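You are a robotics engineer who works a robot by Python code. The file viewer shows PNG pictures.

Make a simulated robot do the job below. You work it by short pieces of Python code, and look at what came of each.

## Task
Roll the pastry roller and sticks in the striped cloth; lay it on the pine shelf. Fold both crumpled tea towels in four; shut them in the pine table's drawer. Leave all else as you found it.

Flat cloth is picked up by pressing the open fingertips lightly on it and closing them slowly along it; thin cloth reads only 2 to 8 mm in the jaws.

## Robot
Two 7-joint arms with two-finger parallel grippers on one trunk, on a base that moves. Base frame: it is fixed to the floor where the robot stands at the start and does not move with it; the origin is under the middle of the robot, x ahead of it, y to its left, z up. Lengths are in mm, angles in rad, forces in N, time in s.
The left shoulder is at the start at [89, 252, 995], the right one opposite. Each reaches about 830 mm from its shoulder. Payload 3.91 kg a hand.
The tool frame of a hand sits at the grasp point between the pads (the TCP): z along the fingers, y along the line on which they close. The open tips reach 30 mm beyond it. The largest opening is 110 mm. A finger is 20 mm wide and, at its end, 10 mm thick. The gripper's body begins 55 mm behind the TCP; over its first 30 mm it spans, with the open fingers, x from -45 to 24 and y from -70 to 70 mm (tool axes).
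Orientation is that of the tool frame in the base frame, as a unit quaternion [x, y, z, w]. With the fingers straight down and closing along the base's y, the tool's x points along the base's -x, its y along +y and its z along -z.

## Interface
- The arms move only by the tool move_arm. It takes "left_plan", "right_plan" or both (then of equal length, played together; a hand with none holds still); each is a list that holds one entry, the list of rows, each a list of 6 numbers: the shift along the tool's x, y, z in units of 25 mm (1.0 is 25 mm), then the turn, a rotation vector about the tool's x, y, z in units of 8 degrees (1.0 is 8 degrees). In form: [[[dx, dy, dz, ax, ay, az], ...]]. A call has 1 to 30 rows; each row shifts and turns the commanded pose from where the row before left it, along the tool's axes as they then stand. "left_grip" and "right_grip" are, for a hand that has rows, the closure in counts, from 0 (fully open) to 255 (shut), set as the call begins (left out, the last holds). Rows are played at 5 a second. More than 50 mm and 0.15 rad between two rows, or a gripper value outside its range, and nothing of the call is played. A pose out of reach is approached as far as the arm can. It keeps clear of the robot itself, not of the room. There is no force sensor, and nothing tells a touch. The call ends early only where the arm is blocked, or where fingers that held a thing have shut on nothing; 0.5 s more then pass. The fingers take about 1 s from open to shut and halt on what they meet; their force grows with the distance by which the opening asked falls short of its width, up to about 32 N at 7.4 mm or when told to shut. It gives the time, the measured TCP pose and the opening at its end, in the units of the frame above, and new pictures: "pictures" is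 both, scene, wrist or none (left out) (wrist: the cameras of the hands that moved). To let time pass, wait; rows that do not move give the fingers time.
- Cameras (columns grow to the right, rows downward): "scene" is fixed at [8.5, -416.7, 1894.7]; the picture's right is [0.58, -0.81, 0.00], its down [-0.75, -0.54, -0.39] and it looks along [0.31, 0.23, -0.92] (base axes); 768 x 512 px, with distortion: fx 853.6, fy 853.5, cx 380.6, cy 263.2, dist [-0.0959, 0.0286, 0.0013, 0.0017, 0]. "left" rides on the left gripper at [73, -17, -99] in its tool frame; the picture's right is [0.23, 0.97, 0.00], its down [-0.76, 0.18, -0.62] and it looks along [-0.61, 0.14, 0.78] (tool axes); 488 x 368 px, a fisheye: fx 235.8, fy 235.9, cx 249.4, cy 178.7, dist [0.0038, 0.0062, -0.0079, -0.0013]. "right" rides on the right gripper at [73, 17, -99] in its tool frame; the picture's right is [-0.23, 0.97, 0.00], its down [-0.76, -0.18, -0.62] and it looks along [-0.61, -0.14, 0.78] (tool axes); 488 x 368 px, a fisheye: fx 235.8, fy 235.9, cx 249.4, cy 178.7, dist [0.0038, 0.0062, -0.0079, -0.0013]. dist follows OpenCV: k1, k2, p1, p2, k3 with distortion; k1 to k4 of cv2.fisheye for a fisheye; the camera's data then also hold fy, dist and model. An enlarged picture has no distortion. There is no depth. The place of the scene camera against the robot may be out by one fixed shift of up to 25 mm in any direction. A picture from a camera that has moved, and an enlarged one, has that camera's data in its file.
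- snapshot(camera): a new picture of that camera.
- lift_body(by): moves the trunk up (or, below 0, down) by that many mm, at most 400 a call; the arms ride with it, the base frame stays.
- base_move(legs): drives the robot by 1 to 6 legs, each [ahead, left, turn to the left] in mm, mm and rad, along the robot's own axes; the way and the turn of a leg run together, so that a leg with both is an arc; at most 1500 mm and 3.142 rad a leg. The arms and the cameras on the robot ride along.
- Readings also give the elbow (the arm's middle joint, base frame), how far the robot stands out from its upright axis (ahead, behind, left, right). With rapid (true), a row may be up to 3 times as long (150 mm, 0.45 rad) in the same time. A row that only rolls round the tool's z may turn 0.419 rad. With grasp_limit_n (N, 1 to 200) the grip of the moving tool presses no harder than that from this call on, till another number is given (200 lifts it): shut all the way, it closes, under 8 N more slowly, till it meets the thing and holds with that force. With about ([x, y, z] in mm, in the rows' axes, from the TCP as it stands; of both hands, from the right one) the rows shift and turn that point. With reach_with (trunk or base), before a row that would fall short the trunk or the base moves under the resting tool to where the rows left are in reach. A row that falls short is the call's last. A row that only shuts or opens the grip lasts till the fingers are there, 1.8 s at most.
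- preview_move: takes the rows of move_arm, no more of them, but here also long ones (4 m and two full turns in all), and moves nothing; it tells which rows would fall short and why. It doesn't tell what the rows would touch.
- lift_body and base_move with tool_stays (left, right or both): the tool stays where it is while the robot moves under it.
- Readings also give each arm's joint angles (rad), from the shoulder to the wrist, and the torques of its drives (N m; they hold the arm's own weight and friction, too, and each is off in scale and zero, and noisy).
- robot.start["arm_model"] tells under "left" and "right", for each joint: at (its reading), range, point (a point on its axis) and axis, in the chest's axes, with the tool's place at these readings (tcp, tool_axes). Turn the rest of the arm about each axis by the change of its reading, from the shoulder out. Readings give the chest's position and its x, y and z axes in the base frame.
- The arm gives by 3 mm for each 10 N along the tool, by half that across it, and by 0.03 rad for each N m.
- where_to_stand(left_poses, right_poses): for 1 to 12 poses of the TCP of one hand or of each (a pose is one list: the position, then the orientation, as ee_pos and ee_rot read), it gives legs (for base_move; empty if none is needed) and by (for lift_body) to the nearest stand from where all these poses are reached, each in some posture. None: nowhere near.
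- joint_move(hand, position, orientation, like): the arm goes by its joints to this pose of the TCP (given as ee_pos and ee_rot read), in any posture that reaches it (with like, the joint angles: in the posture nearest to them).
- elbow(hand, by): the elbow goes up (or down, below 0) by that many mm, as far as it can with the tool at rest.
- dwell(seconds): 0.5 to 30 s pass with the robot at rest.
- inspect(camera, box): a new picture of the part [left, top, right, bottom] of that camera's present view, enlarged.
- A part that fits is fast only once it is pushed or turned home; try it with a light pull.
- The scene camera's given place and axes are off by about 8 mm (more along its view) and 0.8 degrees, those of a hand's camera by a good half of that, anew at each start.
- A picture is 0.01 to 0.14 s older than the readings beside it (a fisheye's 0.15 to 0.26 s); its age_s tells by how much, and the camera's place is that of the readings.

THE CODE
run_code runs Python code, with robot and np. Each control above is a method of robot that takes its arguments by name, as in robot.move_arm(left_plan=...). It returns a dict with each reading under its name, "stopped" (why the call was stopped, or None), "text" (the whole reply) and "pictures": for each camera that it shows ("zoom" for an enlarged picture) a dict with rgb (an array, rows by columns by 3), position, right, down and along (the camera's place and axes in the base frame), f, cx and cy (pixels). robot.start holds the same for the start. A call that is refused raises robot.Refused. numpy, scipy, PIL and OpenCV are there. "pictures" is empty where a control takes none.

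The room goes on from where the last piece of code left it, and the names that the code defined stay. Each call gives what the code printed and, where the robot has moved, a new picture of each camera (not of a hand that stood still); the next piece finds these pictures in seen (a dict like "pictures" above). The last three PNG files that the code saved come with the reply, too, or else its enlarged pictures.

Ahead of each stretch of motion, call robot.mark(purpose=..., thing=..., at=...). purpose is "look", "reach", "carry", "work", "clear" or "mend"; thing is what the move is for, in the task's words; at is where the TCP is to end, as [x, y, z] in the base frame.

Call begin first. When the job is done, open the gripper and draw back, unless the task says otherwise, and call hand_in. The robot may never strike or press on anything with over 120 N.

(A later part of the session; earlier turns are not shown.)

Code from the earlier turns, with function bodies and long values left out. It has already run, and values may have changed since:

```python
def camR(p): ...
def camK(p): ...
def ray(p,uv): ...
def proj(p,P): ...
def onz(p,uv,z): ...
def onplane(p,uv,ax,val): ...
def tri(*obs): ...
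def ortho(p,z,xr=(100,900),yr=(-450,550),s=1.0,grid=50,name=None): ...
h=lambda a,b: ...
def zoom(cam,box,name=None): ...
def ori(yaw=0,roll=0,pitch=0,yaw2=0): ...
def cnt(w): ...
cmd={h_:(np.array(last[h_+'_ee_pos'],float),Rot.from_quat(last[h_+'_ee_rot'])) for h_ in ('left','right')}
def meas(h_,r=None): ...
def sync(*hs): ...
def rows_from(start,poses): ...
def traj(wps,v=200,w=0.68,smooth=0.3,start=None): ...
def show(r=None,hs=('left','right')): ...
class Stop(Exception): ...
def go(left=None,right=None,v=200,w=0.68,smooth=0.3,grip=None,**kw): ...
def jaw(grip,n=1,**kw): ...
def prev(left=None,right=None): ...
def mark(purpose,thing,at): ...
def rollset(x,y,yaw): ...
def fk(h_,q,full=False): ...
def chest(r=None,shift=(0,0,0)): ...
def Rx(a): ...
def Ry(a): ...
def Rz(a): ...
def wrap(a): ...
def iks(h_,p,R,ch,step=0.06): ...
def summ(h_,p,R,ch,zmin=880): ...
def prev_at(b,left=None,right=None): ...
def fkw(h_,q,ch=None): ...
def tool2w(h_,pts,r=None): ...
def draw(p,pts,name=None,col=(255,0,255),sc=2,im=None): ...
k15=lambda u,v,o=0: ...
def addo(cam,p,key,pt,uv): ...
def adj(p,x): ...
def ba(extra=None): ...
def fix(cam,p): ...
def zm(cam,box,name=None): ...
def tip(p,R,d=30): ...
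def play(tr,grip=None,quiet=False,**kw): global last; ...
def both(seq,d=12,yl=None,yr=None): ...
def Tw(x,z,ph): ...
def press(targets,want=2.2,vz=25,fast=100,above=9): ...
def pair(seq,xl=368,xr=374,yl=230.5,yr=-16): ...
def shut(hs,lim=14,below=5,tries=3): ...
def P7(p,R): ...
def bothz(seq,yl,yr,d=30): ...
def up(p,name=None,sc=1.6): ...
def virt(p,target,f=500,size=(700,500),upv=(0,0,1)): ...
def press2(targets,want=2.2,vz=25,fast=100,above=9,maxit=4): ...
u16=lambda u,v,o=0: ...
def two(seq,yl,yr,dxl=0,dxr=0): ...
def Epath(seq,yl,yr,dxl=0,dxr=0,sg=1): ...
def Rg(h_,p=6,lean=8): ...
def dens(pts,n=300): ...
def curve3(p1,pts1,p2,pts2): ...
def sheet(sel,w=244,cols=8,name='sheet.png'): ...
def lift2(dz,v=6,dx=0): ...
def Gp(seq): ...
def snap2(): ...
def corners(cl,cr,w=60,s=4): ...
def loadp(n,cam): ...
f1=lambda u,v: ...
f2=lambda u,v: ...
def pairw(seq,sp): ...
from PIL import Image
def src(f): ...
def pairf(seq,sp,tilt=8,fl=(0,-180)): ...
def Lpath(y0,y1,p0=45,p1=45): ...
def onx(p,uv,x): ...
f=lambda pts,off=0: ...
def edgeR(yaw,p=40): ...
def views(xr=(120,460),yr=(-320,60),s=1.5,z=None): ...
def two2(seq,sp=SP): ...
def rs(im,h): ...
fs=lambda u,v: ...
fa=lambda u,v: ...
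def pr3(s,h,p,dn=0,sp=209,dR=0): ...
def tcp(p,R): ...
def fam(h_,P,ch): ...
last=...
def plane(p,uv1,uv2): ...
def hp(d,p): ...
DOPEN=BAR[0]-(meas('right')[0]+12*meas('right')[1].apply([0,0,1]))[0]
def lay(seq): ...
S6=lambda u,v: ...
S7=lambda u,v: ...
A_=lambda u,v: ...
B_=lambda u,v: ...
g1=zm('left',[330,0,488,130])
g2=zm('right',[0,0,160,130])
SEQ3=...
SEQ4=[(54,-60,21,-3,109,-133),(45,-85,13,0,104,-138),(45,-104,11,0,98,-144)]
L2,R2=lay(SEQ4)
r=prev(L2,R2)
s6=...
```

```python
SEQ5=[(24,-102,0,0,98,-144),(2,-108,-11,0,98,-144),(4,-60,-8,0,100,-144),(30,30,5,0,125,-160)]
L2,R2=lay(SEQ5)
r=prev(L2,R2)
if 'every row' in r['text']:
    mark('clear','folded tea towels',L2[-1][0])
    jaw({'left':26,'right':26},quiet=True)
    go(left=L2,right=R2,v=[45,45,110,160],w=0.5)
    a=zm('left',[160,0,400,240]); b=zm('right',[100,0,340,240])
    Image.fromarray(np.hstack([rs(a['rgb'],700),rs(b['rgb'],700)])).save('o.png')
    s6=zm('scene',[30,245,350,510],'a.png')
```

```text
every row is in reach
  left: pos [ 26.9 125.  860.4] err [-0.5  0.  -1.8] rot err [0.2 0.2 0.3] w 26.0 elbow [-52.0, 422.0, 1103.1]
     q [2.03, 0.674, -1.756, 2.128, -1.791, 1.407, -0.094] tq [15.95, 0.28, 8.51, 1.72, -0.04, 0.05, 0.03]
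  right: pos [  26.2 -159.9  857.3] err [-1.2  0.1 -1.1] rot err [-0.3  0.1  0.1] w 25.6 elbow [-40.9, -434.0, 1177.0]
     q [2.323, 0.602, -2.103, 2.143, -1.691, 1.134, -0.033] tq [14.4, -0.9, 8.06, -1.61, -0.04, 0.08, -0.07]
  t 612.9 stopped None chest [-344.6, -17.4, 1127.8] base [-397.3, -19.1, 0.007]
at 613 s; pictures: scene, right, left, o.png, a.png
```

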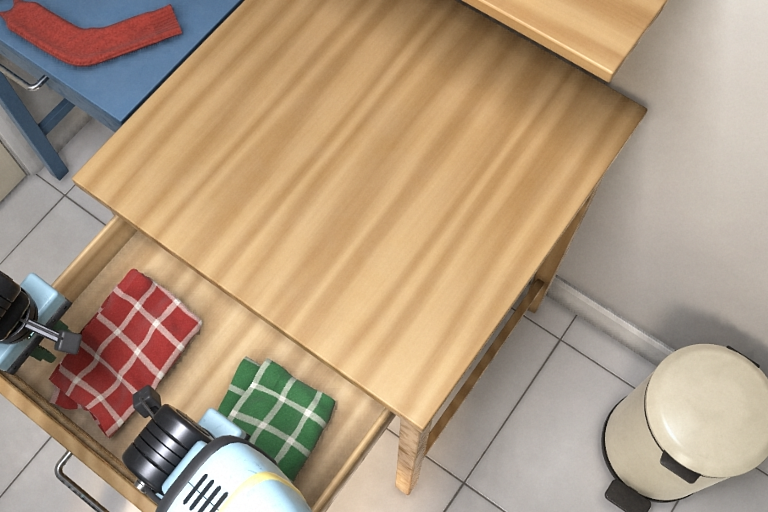

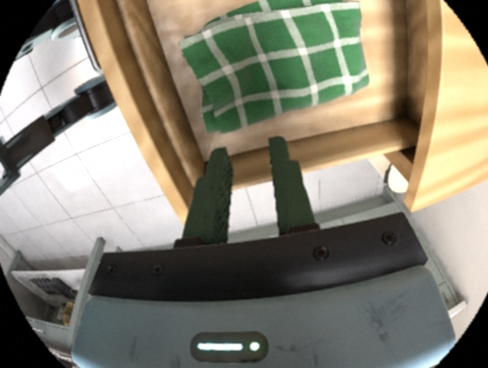

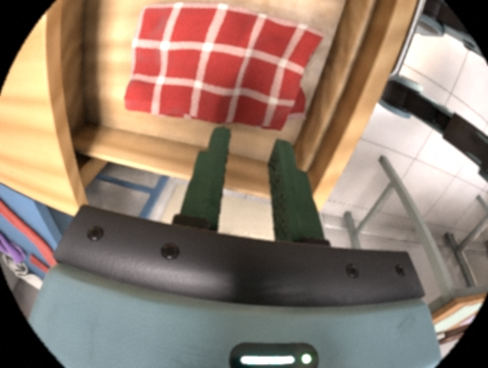

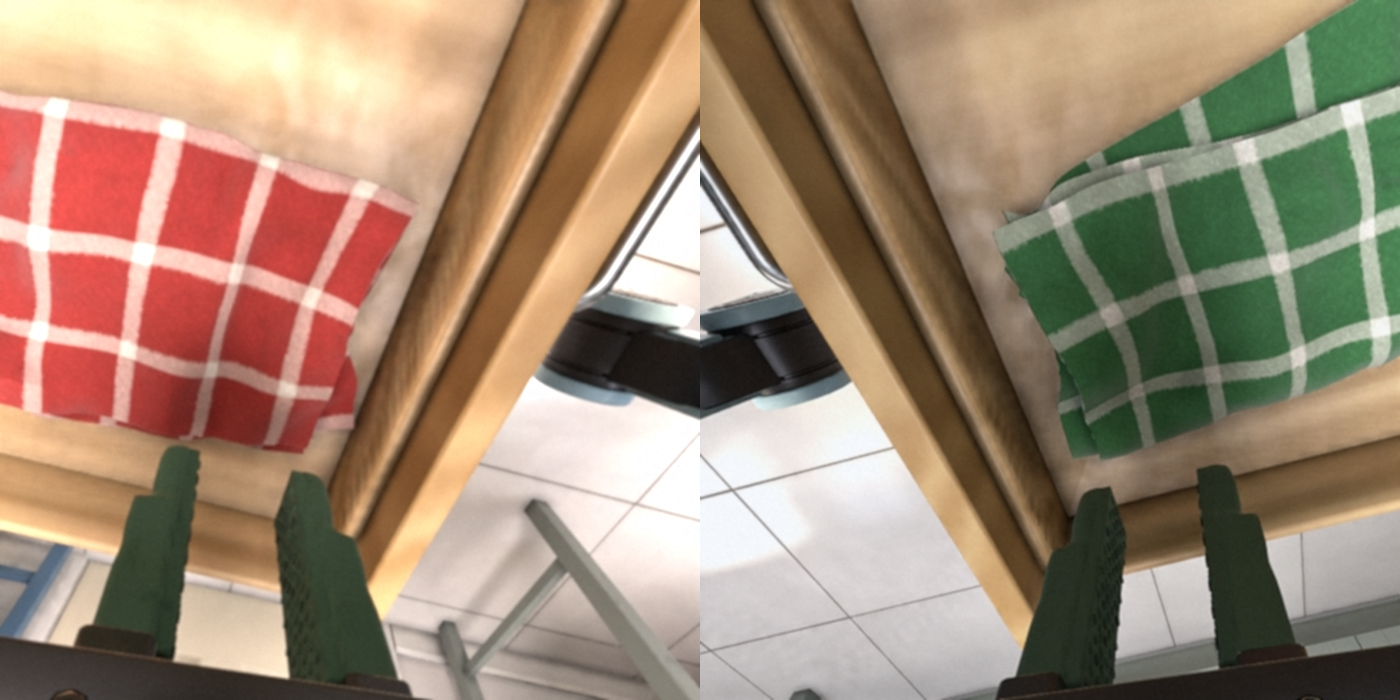

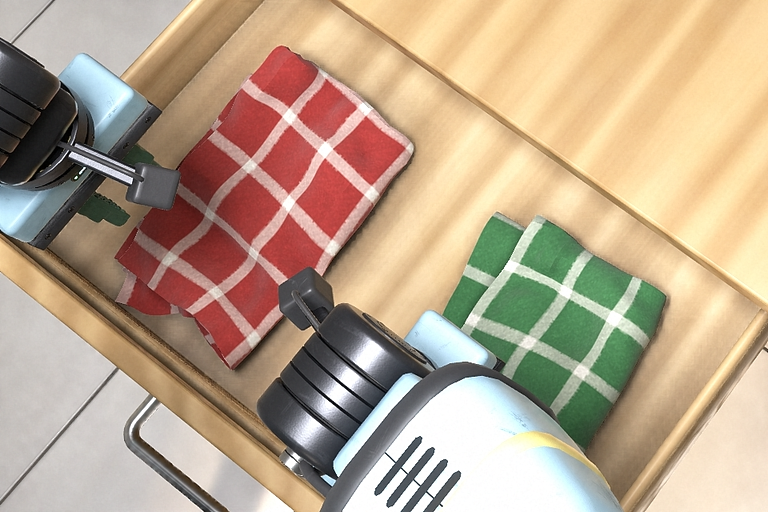

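```python
g=zm('right',[160,0,390,150]); rr=zm('left',[110,0,340,150])
i1=ortho(rr,668,(-70,240),(0,250),2.4,20); i2=ortho(g,668,(-70,240),(-260,-10),2.4,20)
i3=ortho(s6,668,(-70,240),(-260,250),2.4,20)
Image.fromarray(np.hstack([i1,i2])).save('o.png'); Image.fromarray(i3).save('a.png')
g3=zm('right',[170,10,250,90],'b.png')
```

```text
at 613 s; pictures: o.png, a.png, b.png
```

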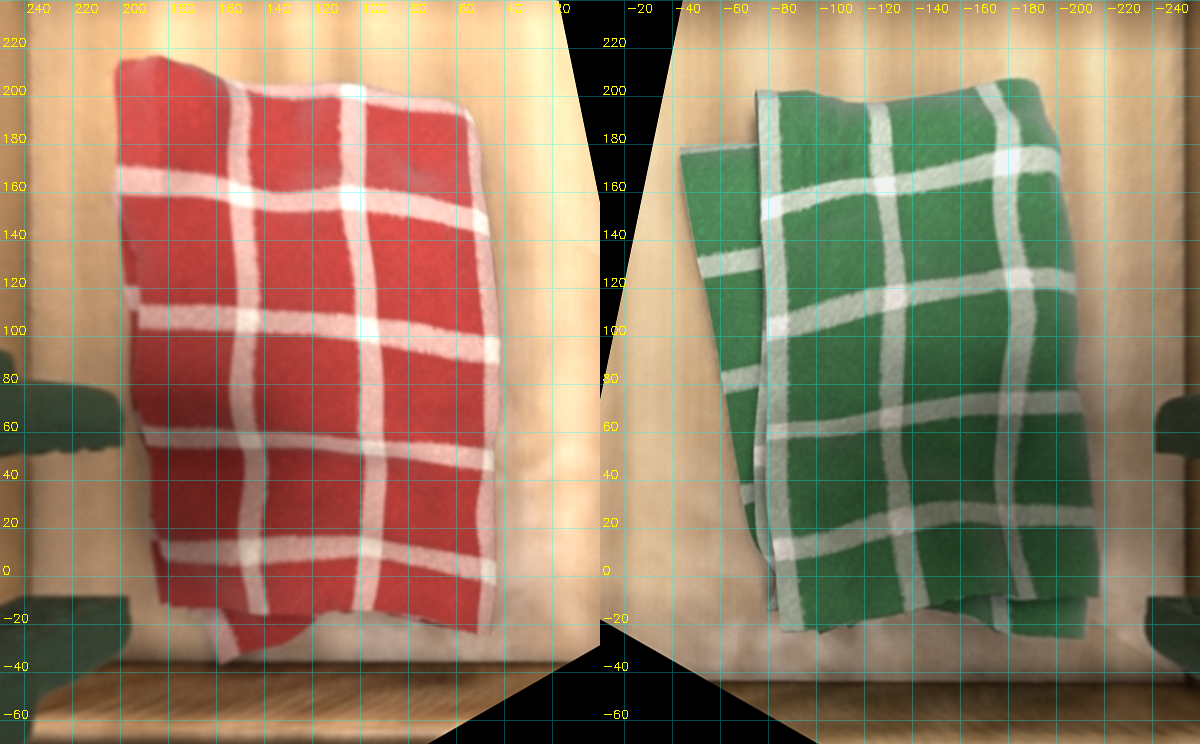

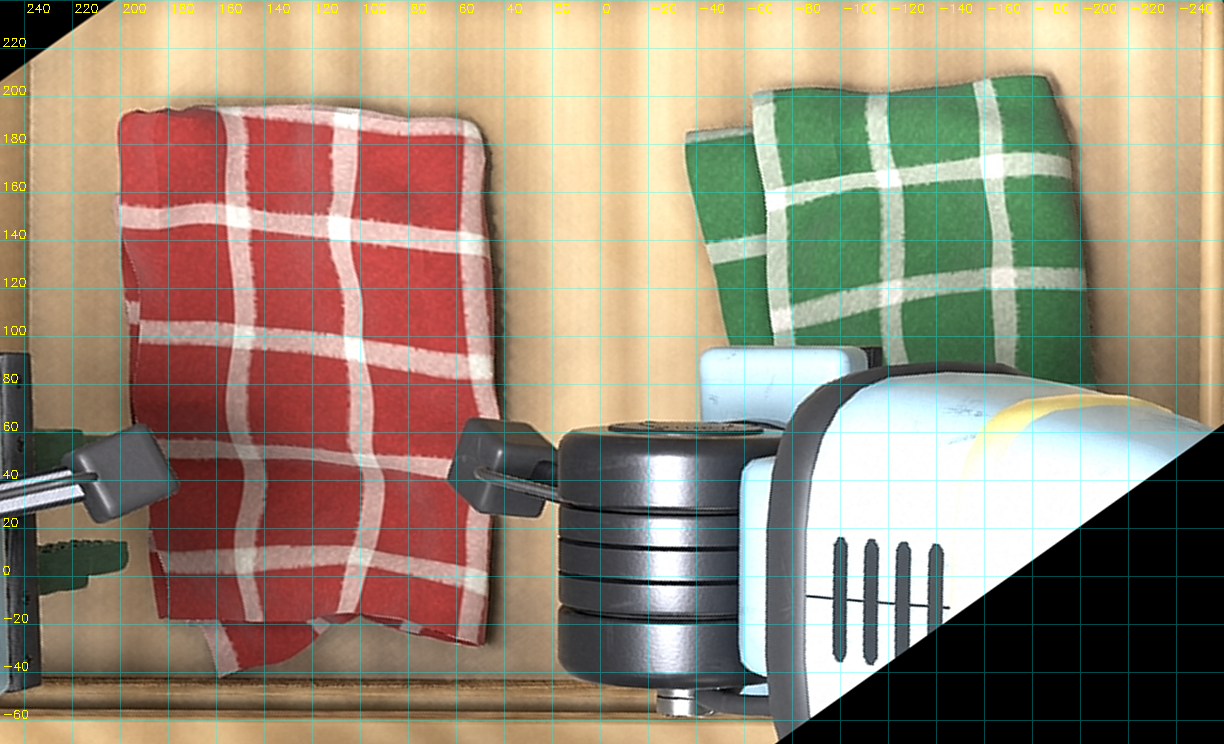

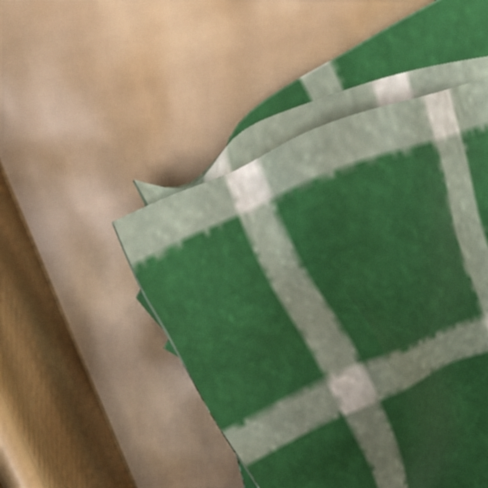

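```python
r1=zm('left',[115,50,195,130]); s8=zm('scene',[100,255,210,340])
Image.fromarray(np.hstack([rs(r1['rgb'],512),s8['rgb']])).save('o.png')
```

```text
at 613 s; pictures: o.png
```

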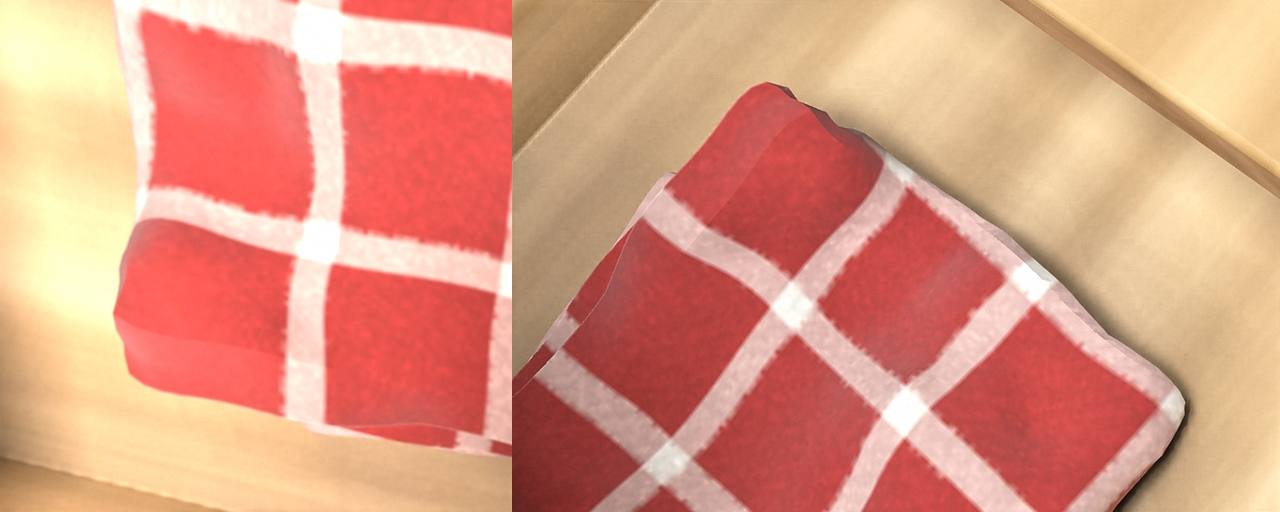

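```python
k2=488/512
for (u1,v1),(u2,v2) in [((320,243),(793,305)),((318,35),(905,412)),((305,418),(655,200)),((128,372),(765,85)),((115,315),(806,108))]:
    print(tri((r1,(u1*k2,v1*k2)),(s8,(u2-512,v2))))
```

```text
(array([147.7, 141. , 691.6]), [1.2, 1.2])
(array([142.6,  96.4, 699.3]), [1.9, 1.9])
(array([146.1, 179.1, 708.6]), [0.2, 0.2])
(array([184.2, 174. , 716.8]), [0.6, 0.6])
(array([185.5, 161.3, 716.3]), [0.3, 0.3])
at 613 s; pictures: none, as the robot has not moved
```

```python
r2=zm('right',[295,0,385,90]); s9=zm('scene',[220,350,340,440])
Image.fromarray(np.hstack([rs(r2['rgb'],512),s9['rgb']])).save('o.png')
```

```text
at 613 s; pictures: o.png
```

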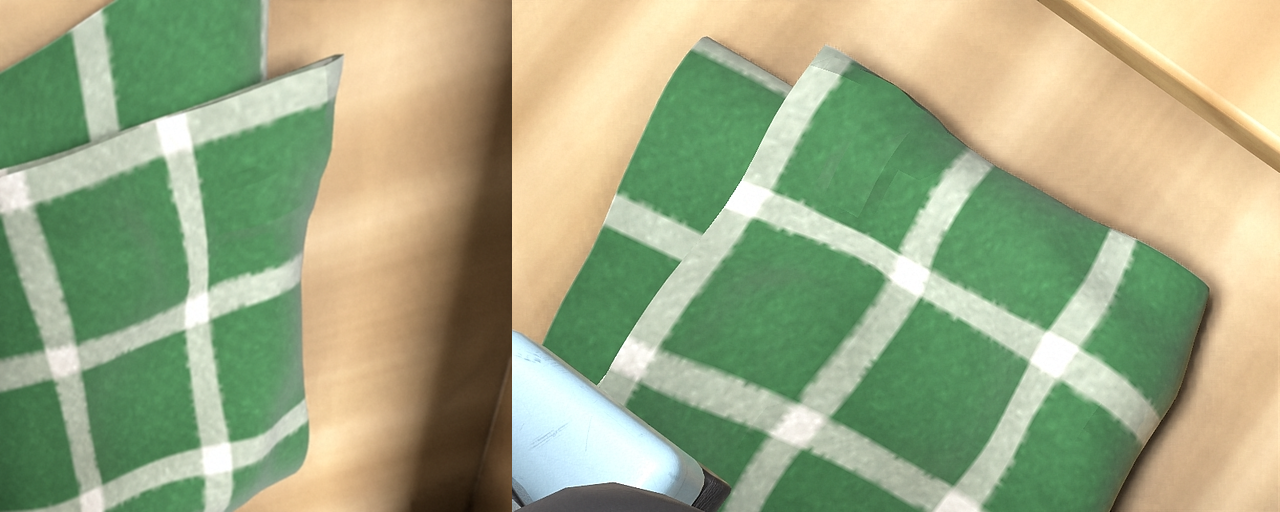

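```python
for (u1,v1),(u2,v2) in [((173,133),(750,200)),((197,310),(908,273)),((215,460),(1053,355)),((62,360),(803,427)),((10,190),(635,358)),((342,55),(827,47))]:
    print(tri((r2,(u1*k2,v1*k2)),(s9,(u2-512,v2))))
```

```text
(array([153.9, -78.6, 674. ]), [3.7, 3.7])
(array([ 161.4, -124.9,  678.9]), [3.8, 3.8])
(array([ 164.5, -170.4,  691.2]), [3.6, 3.6])
(array([ 114.1, -128.2,  685.4]), [3.1, 3.1])
(array([103.4, -81.5, 680.9]), [3.4, 3.4])
(array([197.1, -72.1, 682.1]), [3.8, 3.8])
at 613 s; pictures: none, as the robot has not moved
```

```python
PT=ori(yaw=90,pitch=25)
Lw=[tip([150,160,765],PT),tip([174,166,725],PT),tip([174,166,673],PT)]
Lw2=[tip([170,166,730],PT),tip([110,175,830],ori(yaw=90,pitch=22)),tip([60,215,890],ori(yaw=88,pitch=20))]
pH,RH=hp(DOPEN,36.5); azr=RH.apply([0,0,1]); pH=pH+[0,0,1.5]
Rw=[tcp([-70,-70,850],ori(yaw=-90,pitch=12)),tcp([-138,-20,835],ori(yaw=-90,pitch=16)),(pH-48*azr,RH)]
r=prev(Lw+Lw2,Rw+[Rw[-1],(pH,RH),(pH,RH)])
if 'every row' in r['text']:
    mark('work','red tea towel, pat the corner down',Lw[-1][0])
    go(left=Lw,right=Rw,v=[170,130,90],grip={'left':0,'right':30},quiet=True)
    show()
    mark('reach','drawer handle',pH)
    go(left=Lw2,right=[Rw[-1]]*3,v=[90,180,180])
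    b2=zm('right',[160,40,340,220]); s8=zm('scene',[30,245,350,510])
    Image.fromarray(np.hstack([rs(b2['rgb'],512),s8['rgb']])).save('o.png')
```

```text
every row is in reach
  left: pos [160.1 166.5 698.9] err [-1.2  0.5 -1.3] rot err [0.2 0.1 0.3] w 0.0 elbow [-56.0, 400.0, 1018.2]
     q [1.751, 0.595, -1.894, 1.63, -2.379, 0.977, -0.169] tq [17.18, 1.56, 7.62, 2.68, -0.21, -0.18, 0.13]
  right: pos [-145.9  -11.7  752.3] err [-1.2  0.3 -0.9] rot err [-0.3  0.1 -0. ] w 30.7 elbow [-20.9, -156.1, 1037.9]
     q [1.874, -0.271, -2.3, 2.213, -2.431, 1.758, 1.14] tq [10.12, -0.87, 6.74, 1.98, -0.21, 0.51, -0.06]
  t 616.2 stopped None chest [-344.7, -17.4, 1127.7] base [-397.3, -19.1, 0.007]
  left: pos [ 49.2 215.5 916.8] err [-0.5  0.5 -1.4] rot err [ 0.1 -0.1  0. ] w 0.0 elbow [-128.1, 501.0, 1132.0]
     q [2.155, 1.002, -1.759, 2.309, -1.955, 1.368, -0.253] tq [13.02, -0.57, 8.08, 0.58, -0.34, -0.11, 0.14]
  right: pos [-145.9  -11.8  752.2] err [-1.2  0.2 -1. ] rot err [-0.3  0.1  0. ] w 30.7 elbow [-20.9, -155.9, 1038.9]
     q [1.873, -0.271, -2.302, 2.211, -2.431, 1.754, 1.14] tq [9.84, -1.5, 6.56, 1.76, -0.29, 0.57, -0.02]
  t 619.0 stopped None chest [-345.1, -17.4, 1128.4] base [-397.3, -19.2, 0.007]
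at 619 s; pictures: scene, right, left, o.png
```

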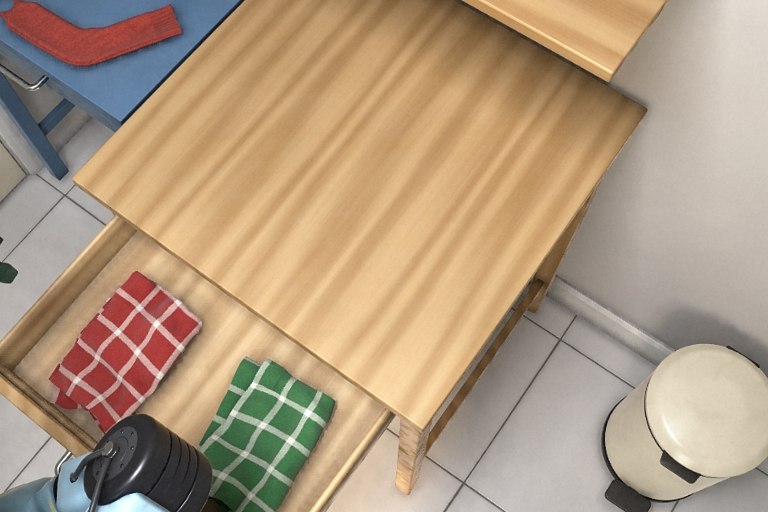

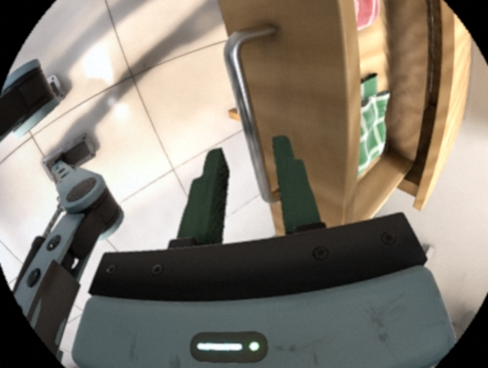

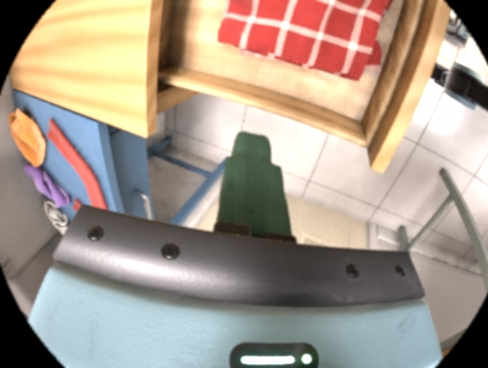

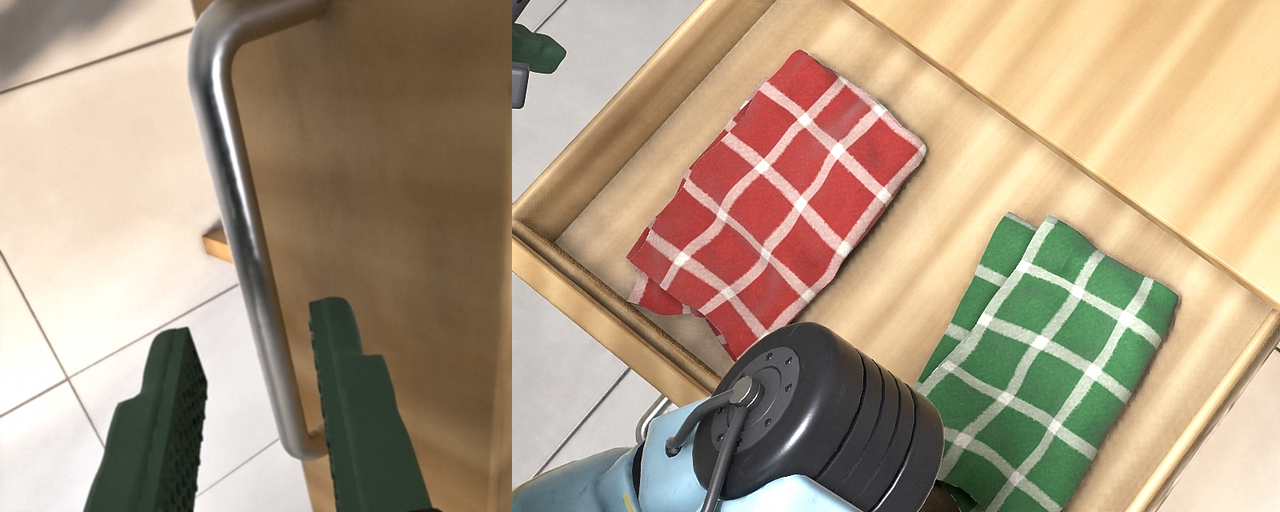

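```python
Rw=[hp(250,42),hp(120,49),hp(12,50)]
r=prev(None,[(pH,RH)]+Rw+[hp(-7,50)])
if 'every row' in r['text']:
    go(right=[(pH,RH)],v=80,quiet=True)
    jaw({'right':0},grasp_limit_n=32)
    mark('work','drawer, push shut',hp(0,50)[0])
    go(right=Rw,v=[70,100,80])
```

```text
every row is in reach
  right: pos [-115.1  -12.3  714.8] err [ 1.  -0.3  0.2] rot err [-0.3 -0.2  0.1] w 10.7 elbow [-18.9, -179.9, 1018.1]
     q [1.815, -0.199, -2.351, 2.094, -2.543, 1.67, 1.044] tq [7.65, -2.91, 5.57, 3.19, 0.27, -0.68, 0.01]
  t 620.9 stopped None chest [-344.5, -17.4, 1127.6] base [-397.2, -19.2, 0.007]
  right: pos [178.5 -12.3 708.8] err [-8.3 -0.3 -2.4] rot err [-0.2  0.6  0.2] w 10.9 elbow [-0.0, -226.9, 1050.8]
     q [1.929, -0.056, -2.358, 1.41, -2.648, 1.073, 0.639] tq [21.21, 0.36, 7.85, -6.62, -1.8, 0.76, 0.13]
  t 625.3 stopped None chest [-345.5, -17.5, 1127.2] base [-397.3, -19.1, 0.007]
at 625 s; pictures: scene, right
```

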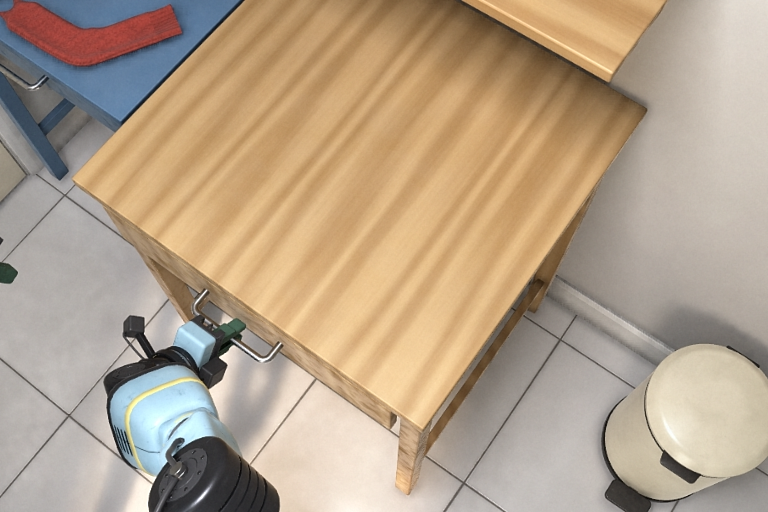

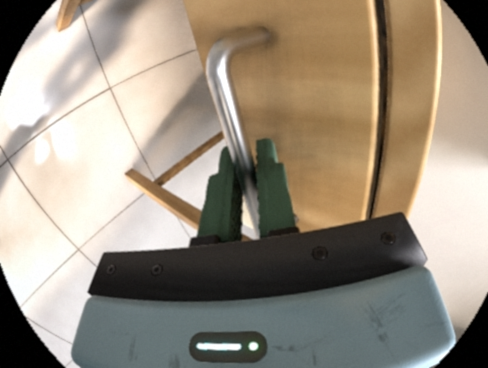

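```python
for d in (-11,-14,-17):
    go(right=[hp(d,50)],v=30,smooth=0.1,quiet=True)
    er=meas('right')[0]-cmd['right'][0]; print(d,meas('right')[0],er.round(1),last['right_joint torques'])
    if er[0]<-10.5: break
```

```text
-11 [200.4 -12.3 708.7] [-9.4 -0.3 -2.5] [23.26, 0.56, 8.2, -7.77, -2.05, 0.89, 0.13]
-14 [200.4 -12.3 708.7] [-12.4  -0.3  -2.5] [25.37, 1.92, 8.52, -9.45, -2.66, 0.83, 0.11]
at 627 s; pictures: scene, right
```

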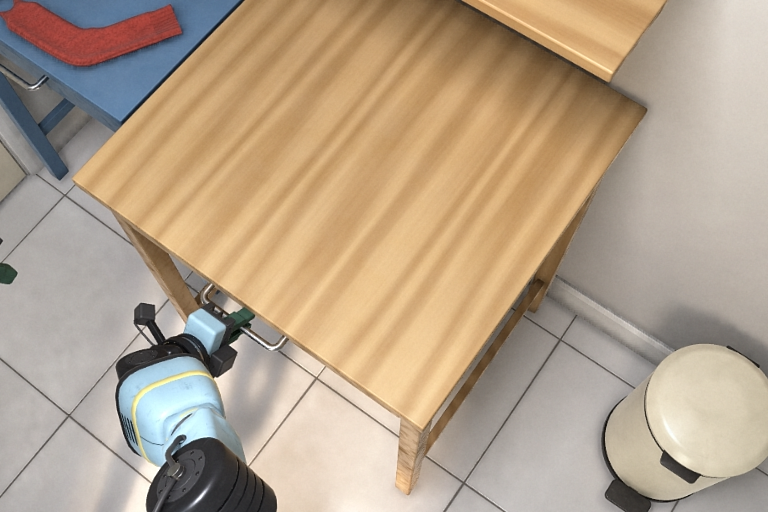

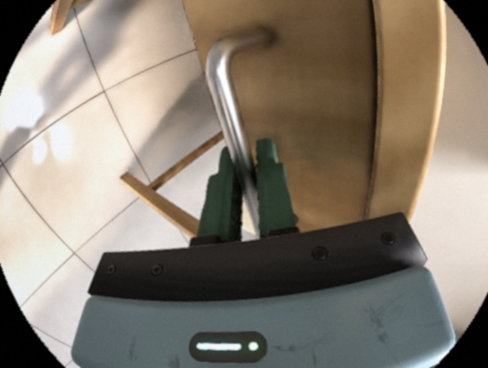

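```python
mark('clear','drawer handle',[60,-170,850])
go(right=[hp(-2.5,50)],v=30,smooth=0.1,quiet=True)
jaw({'right':30},quiet=True)
pH,RH=cmd['right']; azr=RH.apply([0,0,1])
Rw=[(pH-50*azr,RH),tcp([60,-170,850],ori(yaw=-90,pitch=35))]
r=prev([cmd['left']]*2,Rw)
if 'every row' in r['text']:
    go(right=Rw[:1],v=90,quiet=True)
    go(left=[cmd['left']],right=Rw[1:],v=200,grip={'left':110,'right':110})
    g=zm('right',[100,0,380,200]); s8=zm('scene',[170,250,440,450])
    Image.fromarray(np.hstack([rs(g['rgb'],512),s8['rgb']])).save('o.png')
    print(onz(fix('scene',robot.snapshot(camera='scene')['pictures']['scene']),[(240,325)],705))
```

```text
every row is in reach
  left: pos [ 49.2 214.7 916.3] err [-0.5 -0.3 -1.9] rot err [ 0.2  0.  -0. ] w 110.0 elbow [-126.0, 499.1, 1135.0]
     q [2.166, 0.993, -1.778, 2.304, -1.953, 1.363, -0.248] tq [12.94, -1.18, 8.1, 0.71, -0.44, -0.2, 0.12]
  right: pos [  58.3 -169.5  849.4] err [-1.7  0.5 -0.6] rot err [ 0.1  0.  -0.1] w 109.4 elbow [-39.1, -437.1, 1158.2]
     q [2.257, 0.609, -2.215, 2.309, -2.463, 1.25, 0.415] tq [12.99, -0.22, 7.5, -0.54, -0.46, 0.34, -0.05]
  t 631.9 stopped None chest [-345.3, -16.9, 1129.9] base [-397.3, -19.1, 0.007]
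[[211.76774316 -10.79154088 705.        ]]
at 632 s; pictures: scene, right, left, o.png
```

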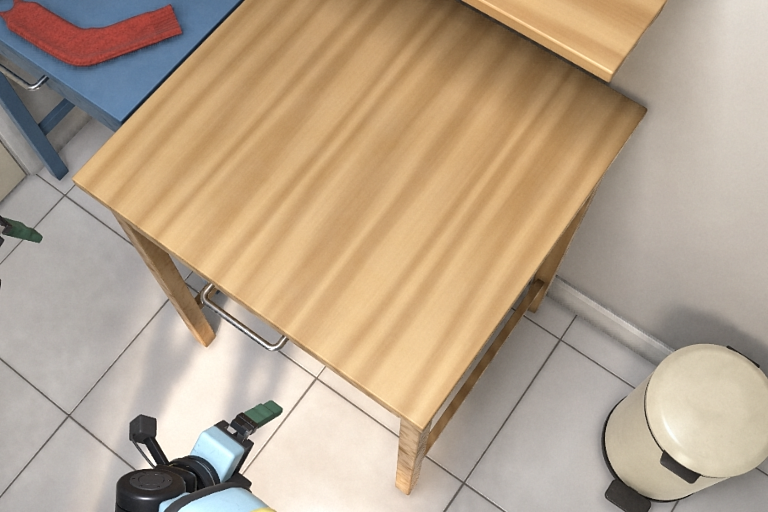

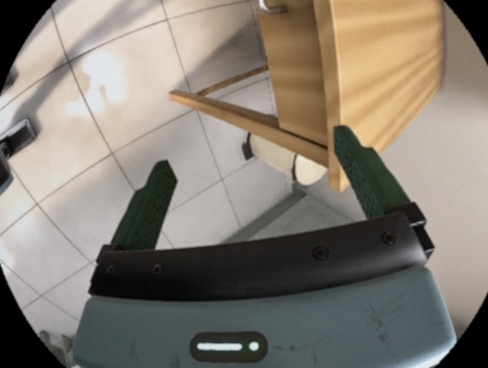

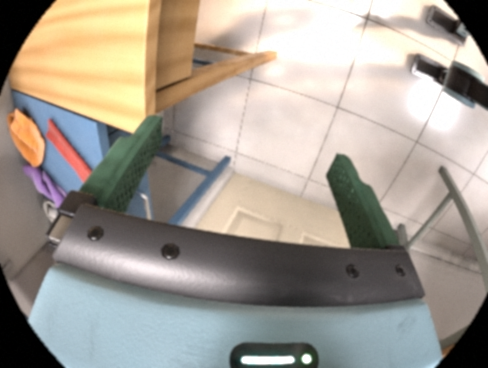

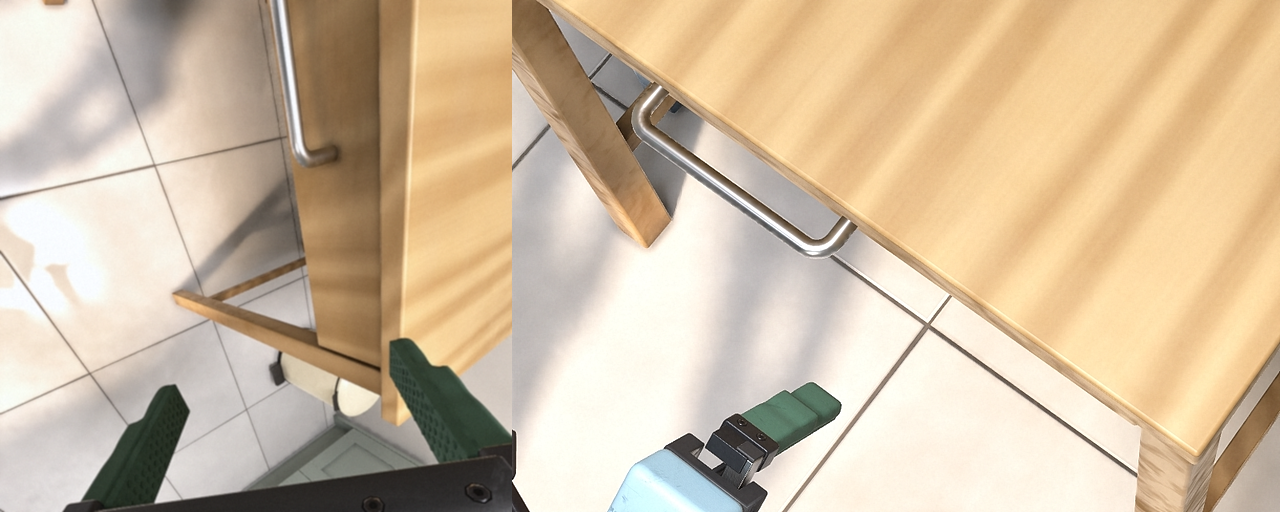

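```python
S0=robot.start['pictures']['scene']['rgb']; S1=robot.snapshot(camera='scene')['pictures']['scene']['rgb']
Image.fromarray(np.hstack([S0,S1])).save('o.png')
```

```text
at 632 s; pictures: o.png
```

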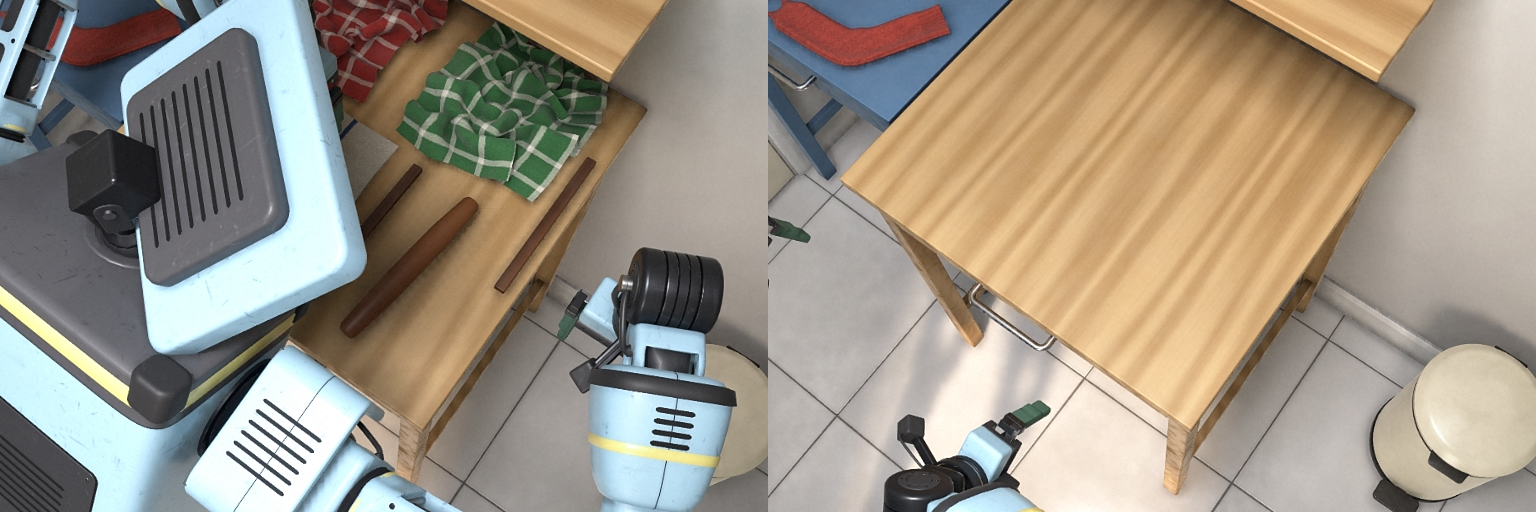

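Request:
hand_in()

```text
Handed in.
```

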